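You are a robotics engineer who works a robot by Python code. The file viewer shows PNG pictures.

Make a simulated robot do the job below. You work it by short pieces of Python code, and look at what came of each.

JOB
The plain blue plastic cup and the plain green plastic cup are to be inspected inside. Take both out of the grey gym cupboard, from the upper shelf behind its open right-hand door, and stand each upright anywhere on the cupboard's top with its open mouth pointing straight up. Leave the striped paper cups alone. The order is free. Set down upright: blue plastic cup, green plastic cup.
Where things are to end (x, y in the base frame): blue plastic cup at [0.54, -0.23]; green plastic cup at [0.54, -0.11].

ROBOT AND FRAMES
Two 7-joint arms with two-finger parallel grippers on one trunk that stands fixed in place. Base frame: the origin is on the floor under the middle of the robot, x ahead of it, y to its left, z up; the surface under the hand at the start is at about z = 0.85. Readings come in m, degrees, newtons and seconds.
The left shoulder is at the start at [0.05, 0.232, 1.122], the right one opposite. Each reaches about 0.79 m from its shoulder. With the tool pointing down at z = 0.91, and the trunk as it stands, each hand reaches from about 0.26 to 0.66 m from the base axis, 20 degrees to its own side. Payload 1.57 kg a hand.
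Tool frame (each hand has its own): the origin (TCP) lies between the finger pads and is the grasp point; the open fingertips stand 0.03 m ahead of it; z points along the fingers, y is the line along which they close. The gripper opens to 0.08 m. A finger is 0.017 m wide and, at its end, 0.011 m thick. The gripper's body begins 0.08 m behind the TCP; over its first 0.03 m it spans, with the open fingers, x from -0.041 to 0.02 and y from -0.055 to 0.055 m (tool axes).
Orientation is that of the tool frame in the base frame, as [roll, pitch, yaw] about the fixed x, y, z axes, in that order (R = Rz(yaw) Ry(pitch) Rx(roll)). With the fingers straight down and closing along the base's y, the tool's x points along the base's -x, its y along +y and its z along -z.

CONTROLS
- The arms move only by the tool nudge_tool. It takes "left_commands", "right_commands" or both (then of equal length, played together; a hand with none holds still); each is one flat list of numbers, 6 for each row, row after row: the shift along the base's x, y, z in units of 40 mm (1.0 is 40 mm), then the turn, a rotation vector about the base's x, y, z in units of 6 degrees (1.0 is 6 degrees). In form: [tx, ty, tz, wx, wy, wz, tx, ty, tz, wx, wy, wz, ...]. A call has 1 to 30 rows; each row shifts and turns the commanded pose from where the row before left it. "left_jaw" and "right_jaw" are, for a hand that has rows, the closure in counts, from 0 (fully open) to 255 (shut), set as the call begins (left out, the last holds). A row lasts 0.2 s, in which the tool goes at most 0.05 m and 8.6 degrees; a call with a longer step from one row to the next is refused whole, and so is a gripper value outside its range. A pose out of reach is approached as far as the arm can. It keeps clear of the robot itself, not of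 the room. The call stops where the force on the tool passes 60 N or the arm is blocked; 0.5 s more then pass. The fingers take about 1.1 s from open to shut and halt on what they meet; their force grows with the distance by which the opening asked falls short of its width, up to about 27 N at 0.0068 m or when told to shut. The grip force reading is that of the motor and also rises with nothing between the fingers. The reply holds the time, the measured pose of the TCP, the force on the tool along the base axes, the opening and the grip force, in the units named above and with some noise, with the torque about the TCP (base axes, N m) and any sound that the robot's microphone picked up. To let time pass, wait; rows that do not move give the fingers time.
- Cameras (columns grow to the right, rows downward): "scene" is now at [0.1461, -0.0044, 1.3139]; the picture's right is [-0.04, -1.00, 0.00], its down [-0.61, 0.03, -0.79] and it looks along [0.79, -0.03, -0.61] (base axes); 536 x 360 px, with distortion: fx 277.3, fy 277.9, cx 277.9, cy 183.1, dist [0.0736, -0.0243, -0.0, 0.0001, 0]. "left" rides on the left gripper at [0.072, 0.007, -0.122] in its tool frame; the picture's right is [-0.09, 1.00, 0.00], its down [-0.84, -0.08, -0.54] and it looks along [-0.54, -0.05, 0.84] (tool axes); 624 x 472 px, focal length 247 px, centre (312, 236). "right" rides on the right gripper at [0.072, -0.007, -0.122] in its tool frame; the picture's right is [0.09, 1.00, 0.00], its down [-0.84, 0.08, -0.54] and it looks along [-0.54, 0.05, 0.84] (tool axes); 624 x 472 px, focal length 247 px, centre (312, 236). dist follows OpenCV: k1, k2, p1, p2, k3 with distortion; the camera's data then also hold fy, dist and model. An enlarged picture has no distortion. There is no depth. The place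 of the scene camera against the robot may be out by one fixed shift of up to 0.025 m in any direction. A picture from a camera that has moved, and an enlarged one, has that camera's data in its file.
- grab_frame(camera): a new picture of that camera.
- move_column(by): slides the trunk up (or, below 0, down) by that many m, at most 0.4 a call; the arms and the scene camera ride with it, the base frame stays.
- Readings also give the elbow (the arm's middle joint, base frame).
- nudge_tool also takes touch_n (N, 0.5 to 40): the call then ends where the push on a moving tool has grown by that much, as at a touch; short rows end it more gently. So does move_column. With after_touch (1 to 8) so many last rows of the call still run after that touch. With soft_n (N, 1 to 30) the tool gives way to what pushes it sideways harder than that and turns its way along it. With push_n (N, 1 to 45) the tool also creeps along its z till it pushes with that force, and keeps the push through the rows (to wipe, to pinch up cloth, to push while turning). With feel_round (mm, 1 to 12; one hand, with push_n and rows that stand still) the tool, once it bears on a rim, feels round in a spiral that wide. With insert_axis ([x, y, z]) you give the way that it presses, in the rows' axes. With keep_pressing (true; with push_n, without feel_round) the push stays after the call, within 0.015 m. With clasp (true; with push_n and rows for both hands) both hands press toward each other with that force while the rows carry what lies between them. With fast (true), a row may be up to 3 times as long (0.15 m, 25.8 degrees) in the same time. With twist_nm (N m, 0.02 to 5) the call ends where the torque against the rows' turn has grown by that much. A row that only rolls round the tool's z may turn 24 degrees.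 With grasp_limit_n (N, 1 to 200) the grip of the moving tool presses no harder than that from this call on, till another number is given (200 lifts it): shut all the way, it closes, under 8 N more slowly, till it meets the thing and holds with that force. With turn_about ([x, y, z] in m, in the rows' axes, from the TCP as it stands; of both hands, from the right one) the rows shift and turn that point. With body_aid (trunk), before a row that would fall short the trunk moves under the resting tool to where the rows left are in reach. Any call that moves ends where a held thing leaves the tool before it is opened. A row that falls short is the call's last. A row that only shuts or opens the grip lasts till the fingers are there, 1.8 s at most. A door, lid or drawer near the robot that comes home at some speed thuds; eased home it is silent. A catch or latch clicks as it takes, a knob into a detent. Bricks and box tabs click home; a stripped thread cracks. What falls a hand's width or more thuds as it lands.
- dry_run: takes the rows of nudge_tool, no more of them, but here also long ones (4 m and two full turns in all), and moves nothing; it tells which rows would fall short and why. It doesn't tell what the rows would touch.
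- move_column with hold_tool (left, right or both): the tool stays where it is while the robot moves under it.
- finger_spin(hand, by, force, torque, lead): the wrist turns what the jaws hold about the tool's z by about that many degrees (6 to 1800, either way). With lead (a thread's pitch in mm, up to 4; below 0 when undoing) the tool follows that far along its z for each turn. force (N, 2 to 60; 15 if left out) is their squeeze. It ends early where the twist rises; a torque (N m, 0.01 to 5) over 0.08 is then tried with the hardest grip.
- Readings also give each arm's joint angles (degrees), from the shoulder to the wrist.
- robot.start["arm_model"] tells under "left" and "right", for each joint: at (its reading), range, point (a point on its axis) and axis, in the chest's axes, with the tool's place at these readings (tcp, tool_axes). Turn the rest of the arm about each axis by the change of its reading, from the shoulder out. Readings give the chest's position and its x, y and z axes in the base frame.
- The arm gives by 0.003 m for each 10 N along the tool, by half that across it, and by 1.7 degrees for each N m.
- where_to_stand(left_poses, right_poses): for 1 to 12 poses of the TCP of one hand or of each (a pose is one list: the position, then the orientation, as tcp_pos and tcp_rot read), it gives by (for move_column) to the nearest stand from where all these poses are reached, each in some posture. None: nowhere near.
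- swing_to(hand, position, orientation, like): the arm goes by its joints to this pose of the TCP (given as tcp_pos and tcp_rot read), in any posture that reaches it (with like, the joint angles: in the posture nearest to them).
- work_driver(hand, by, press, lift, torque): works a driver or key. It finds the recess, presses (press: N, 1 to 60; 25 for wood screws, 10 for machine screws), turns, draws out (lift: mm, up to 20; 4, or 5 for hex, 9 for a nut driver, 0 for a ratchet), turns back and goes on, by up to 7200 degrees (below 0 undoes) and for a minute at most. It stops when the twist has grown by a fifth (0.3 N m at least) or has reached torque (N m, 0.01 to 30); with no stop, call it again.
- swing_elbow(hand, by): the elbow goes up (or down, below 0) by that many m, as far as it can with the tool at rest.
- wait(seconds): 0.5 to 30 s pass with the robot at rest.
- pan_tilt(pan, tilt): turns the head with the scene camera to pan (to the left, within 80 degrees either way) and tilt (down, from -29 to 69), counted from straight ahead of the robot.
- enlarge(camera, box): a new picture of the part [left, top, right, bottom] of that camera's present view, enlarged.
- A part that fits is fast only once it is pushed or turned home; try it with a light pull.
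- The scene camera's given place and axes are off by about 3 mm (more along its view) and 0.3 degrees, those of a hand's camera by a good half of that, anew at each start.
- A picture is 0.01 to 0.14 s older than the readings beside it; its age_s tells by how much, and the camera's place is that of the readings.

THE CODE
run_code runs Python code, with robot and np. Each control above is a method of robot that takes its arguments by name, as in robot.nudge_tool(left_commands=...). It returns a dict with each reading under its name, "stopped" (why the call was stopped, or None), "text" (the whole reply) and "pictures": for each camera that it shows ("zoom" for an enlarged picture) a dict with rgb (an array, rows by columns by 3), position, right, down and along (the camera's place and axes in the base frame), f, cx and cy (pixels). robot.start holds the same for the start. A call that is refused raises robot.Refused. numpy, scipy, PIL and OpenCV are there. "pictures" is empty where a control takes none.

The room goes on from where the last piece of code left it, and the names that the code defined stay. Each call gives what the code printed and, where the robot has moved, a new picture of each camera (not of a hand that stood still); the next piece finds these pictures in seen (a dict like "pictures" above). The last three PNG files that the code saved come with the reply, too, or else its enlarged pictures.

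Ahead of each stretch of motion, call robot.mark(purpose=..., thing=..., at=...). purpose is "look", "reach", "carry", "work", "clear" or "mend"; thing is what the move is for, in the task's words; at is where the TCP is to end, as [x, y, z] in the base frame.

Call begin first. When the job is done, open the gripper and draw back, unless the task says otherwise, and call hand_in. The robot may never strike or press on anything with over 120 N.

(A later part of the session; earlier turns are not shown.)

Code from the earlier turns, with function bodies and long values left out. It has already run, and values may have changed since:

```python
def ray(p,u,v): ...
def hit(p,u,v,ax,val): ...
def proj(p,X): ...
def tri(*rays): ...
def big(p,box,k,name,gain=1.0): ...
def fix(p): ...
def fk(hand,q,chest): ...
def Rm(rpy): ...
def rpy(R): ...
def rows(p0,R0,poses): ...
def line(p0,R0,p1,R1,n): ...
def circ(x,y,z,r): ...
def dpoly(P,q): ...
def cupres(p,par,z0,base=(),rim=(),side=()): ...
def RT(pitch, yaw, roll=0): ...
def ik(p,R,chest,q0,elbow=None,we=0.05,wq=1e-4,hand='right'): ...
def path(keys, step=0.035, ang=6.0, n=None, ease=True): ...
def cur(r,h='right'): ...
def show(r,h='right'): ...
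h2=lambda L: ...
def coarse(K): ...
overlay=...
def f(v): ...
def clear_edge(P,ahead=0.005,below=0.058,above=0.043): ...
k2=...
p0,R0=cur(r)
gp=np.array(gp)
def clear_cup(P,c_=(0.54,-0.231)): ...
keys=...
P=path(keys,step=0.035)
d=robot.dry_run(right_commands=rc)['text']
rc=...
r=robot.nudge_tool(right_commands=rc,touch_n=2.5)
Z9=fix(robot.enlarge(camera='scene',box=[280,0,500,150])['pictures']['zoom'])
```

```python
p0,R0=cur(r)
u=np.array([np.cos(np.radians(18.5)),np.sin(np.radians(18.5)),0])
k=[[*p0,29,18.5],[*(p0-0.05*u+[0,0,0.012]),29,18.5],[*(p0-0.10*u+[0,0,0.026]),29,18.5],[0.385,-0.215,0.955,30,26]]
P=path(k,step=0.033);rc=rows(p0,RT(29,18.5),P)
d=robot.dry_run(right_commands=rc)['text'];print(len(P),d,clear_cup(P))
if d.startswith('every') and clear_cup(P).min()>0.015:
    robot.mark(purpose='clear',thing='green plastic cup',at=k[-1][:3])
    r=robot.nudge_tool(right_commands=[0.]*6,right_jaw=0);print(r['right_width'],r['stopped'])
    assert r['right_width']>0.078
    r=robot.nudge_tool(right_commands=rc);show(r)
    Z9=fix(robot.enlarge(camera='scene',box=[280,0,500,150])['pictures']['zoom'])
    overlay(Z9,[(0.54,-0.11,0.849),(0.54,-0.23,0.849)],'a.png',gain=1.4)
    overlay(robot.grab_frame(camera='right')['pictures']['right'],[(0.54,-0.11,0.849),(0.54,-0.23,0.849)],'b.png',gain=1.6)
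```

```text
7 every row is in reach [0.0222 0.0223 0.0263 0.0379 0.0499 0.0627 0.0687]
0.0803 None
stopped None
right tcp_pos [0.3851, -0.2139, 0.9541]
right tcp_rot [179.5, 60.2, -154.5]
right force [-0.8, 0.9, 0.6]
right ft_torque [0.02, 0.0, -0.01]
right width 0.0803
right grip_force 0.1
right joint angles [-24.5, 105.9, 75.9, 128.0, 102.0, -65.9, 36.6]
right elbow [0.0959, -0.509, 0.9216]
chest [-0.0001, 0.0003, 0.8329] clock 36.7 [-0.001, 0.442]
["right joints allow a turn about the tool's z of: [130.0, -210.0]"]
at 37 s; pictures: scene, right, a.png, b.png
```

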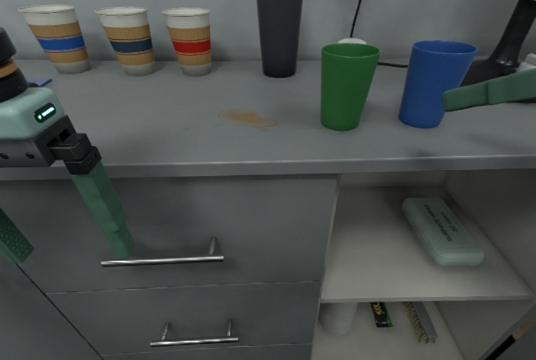

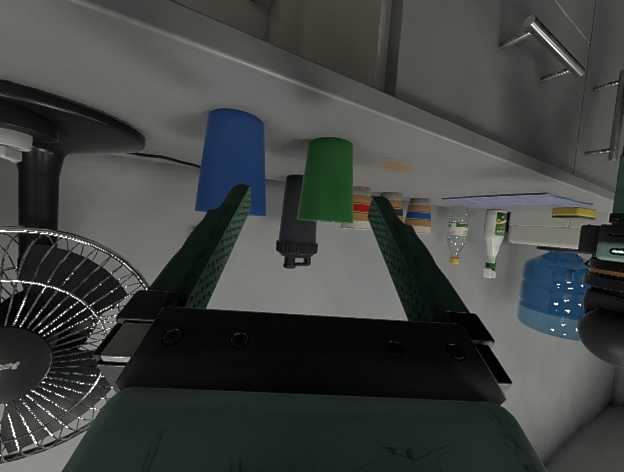

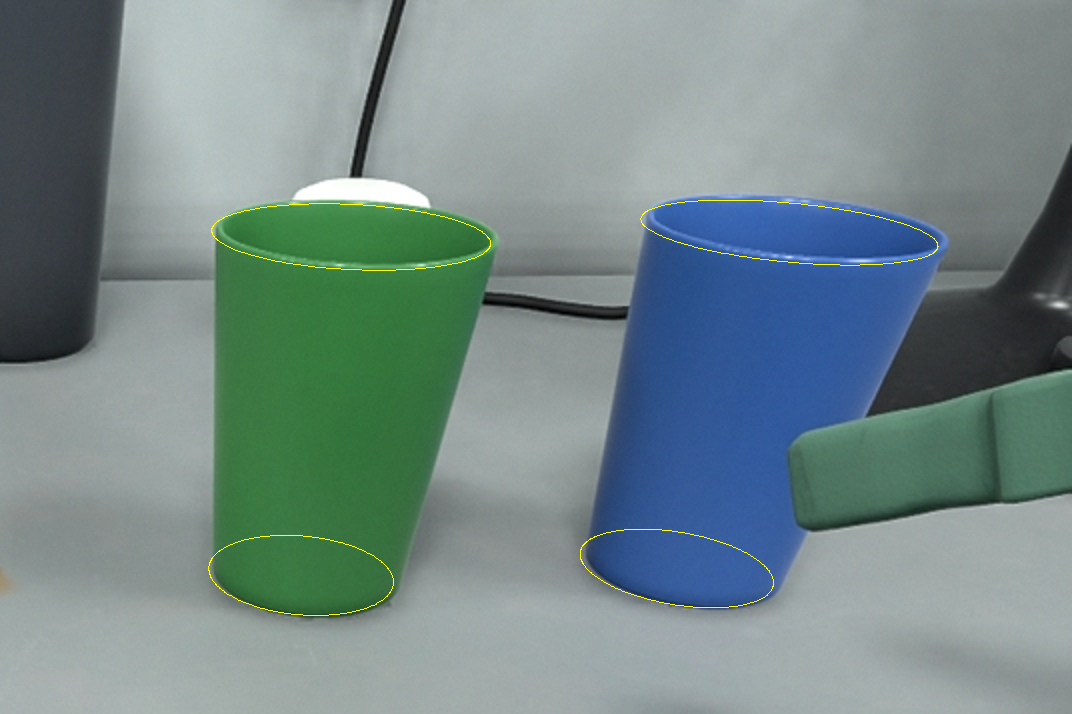

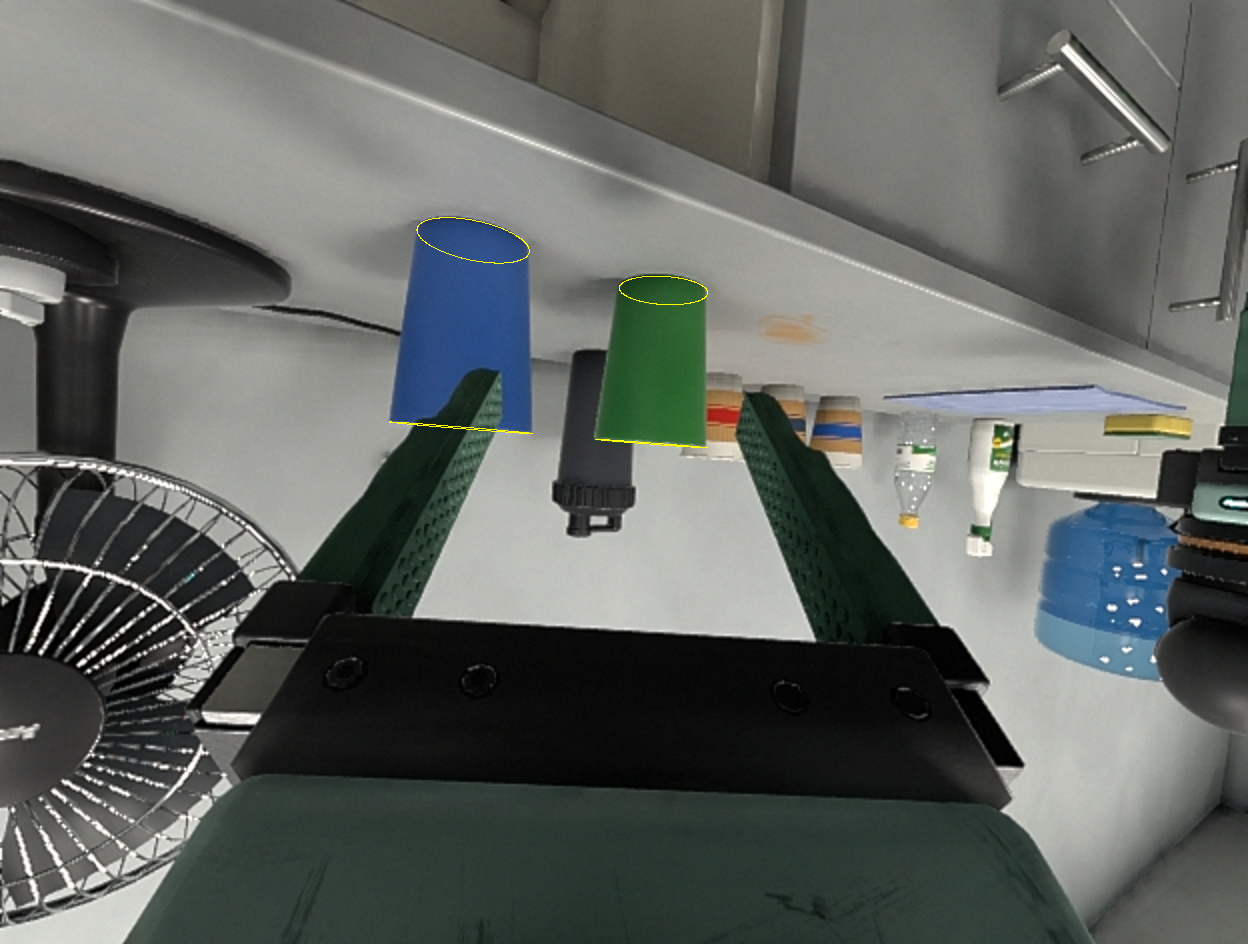

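Request:
hand_in()

```text
Handed in.
```

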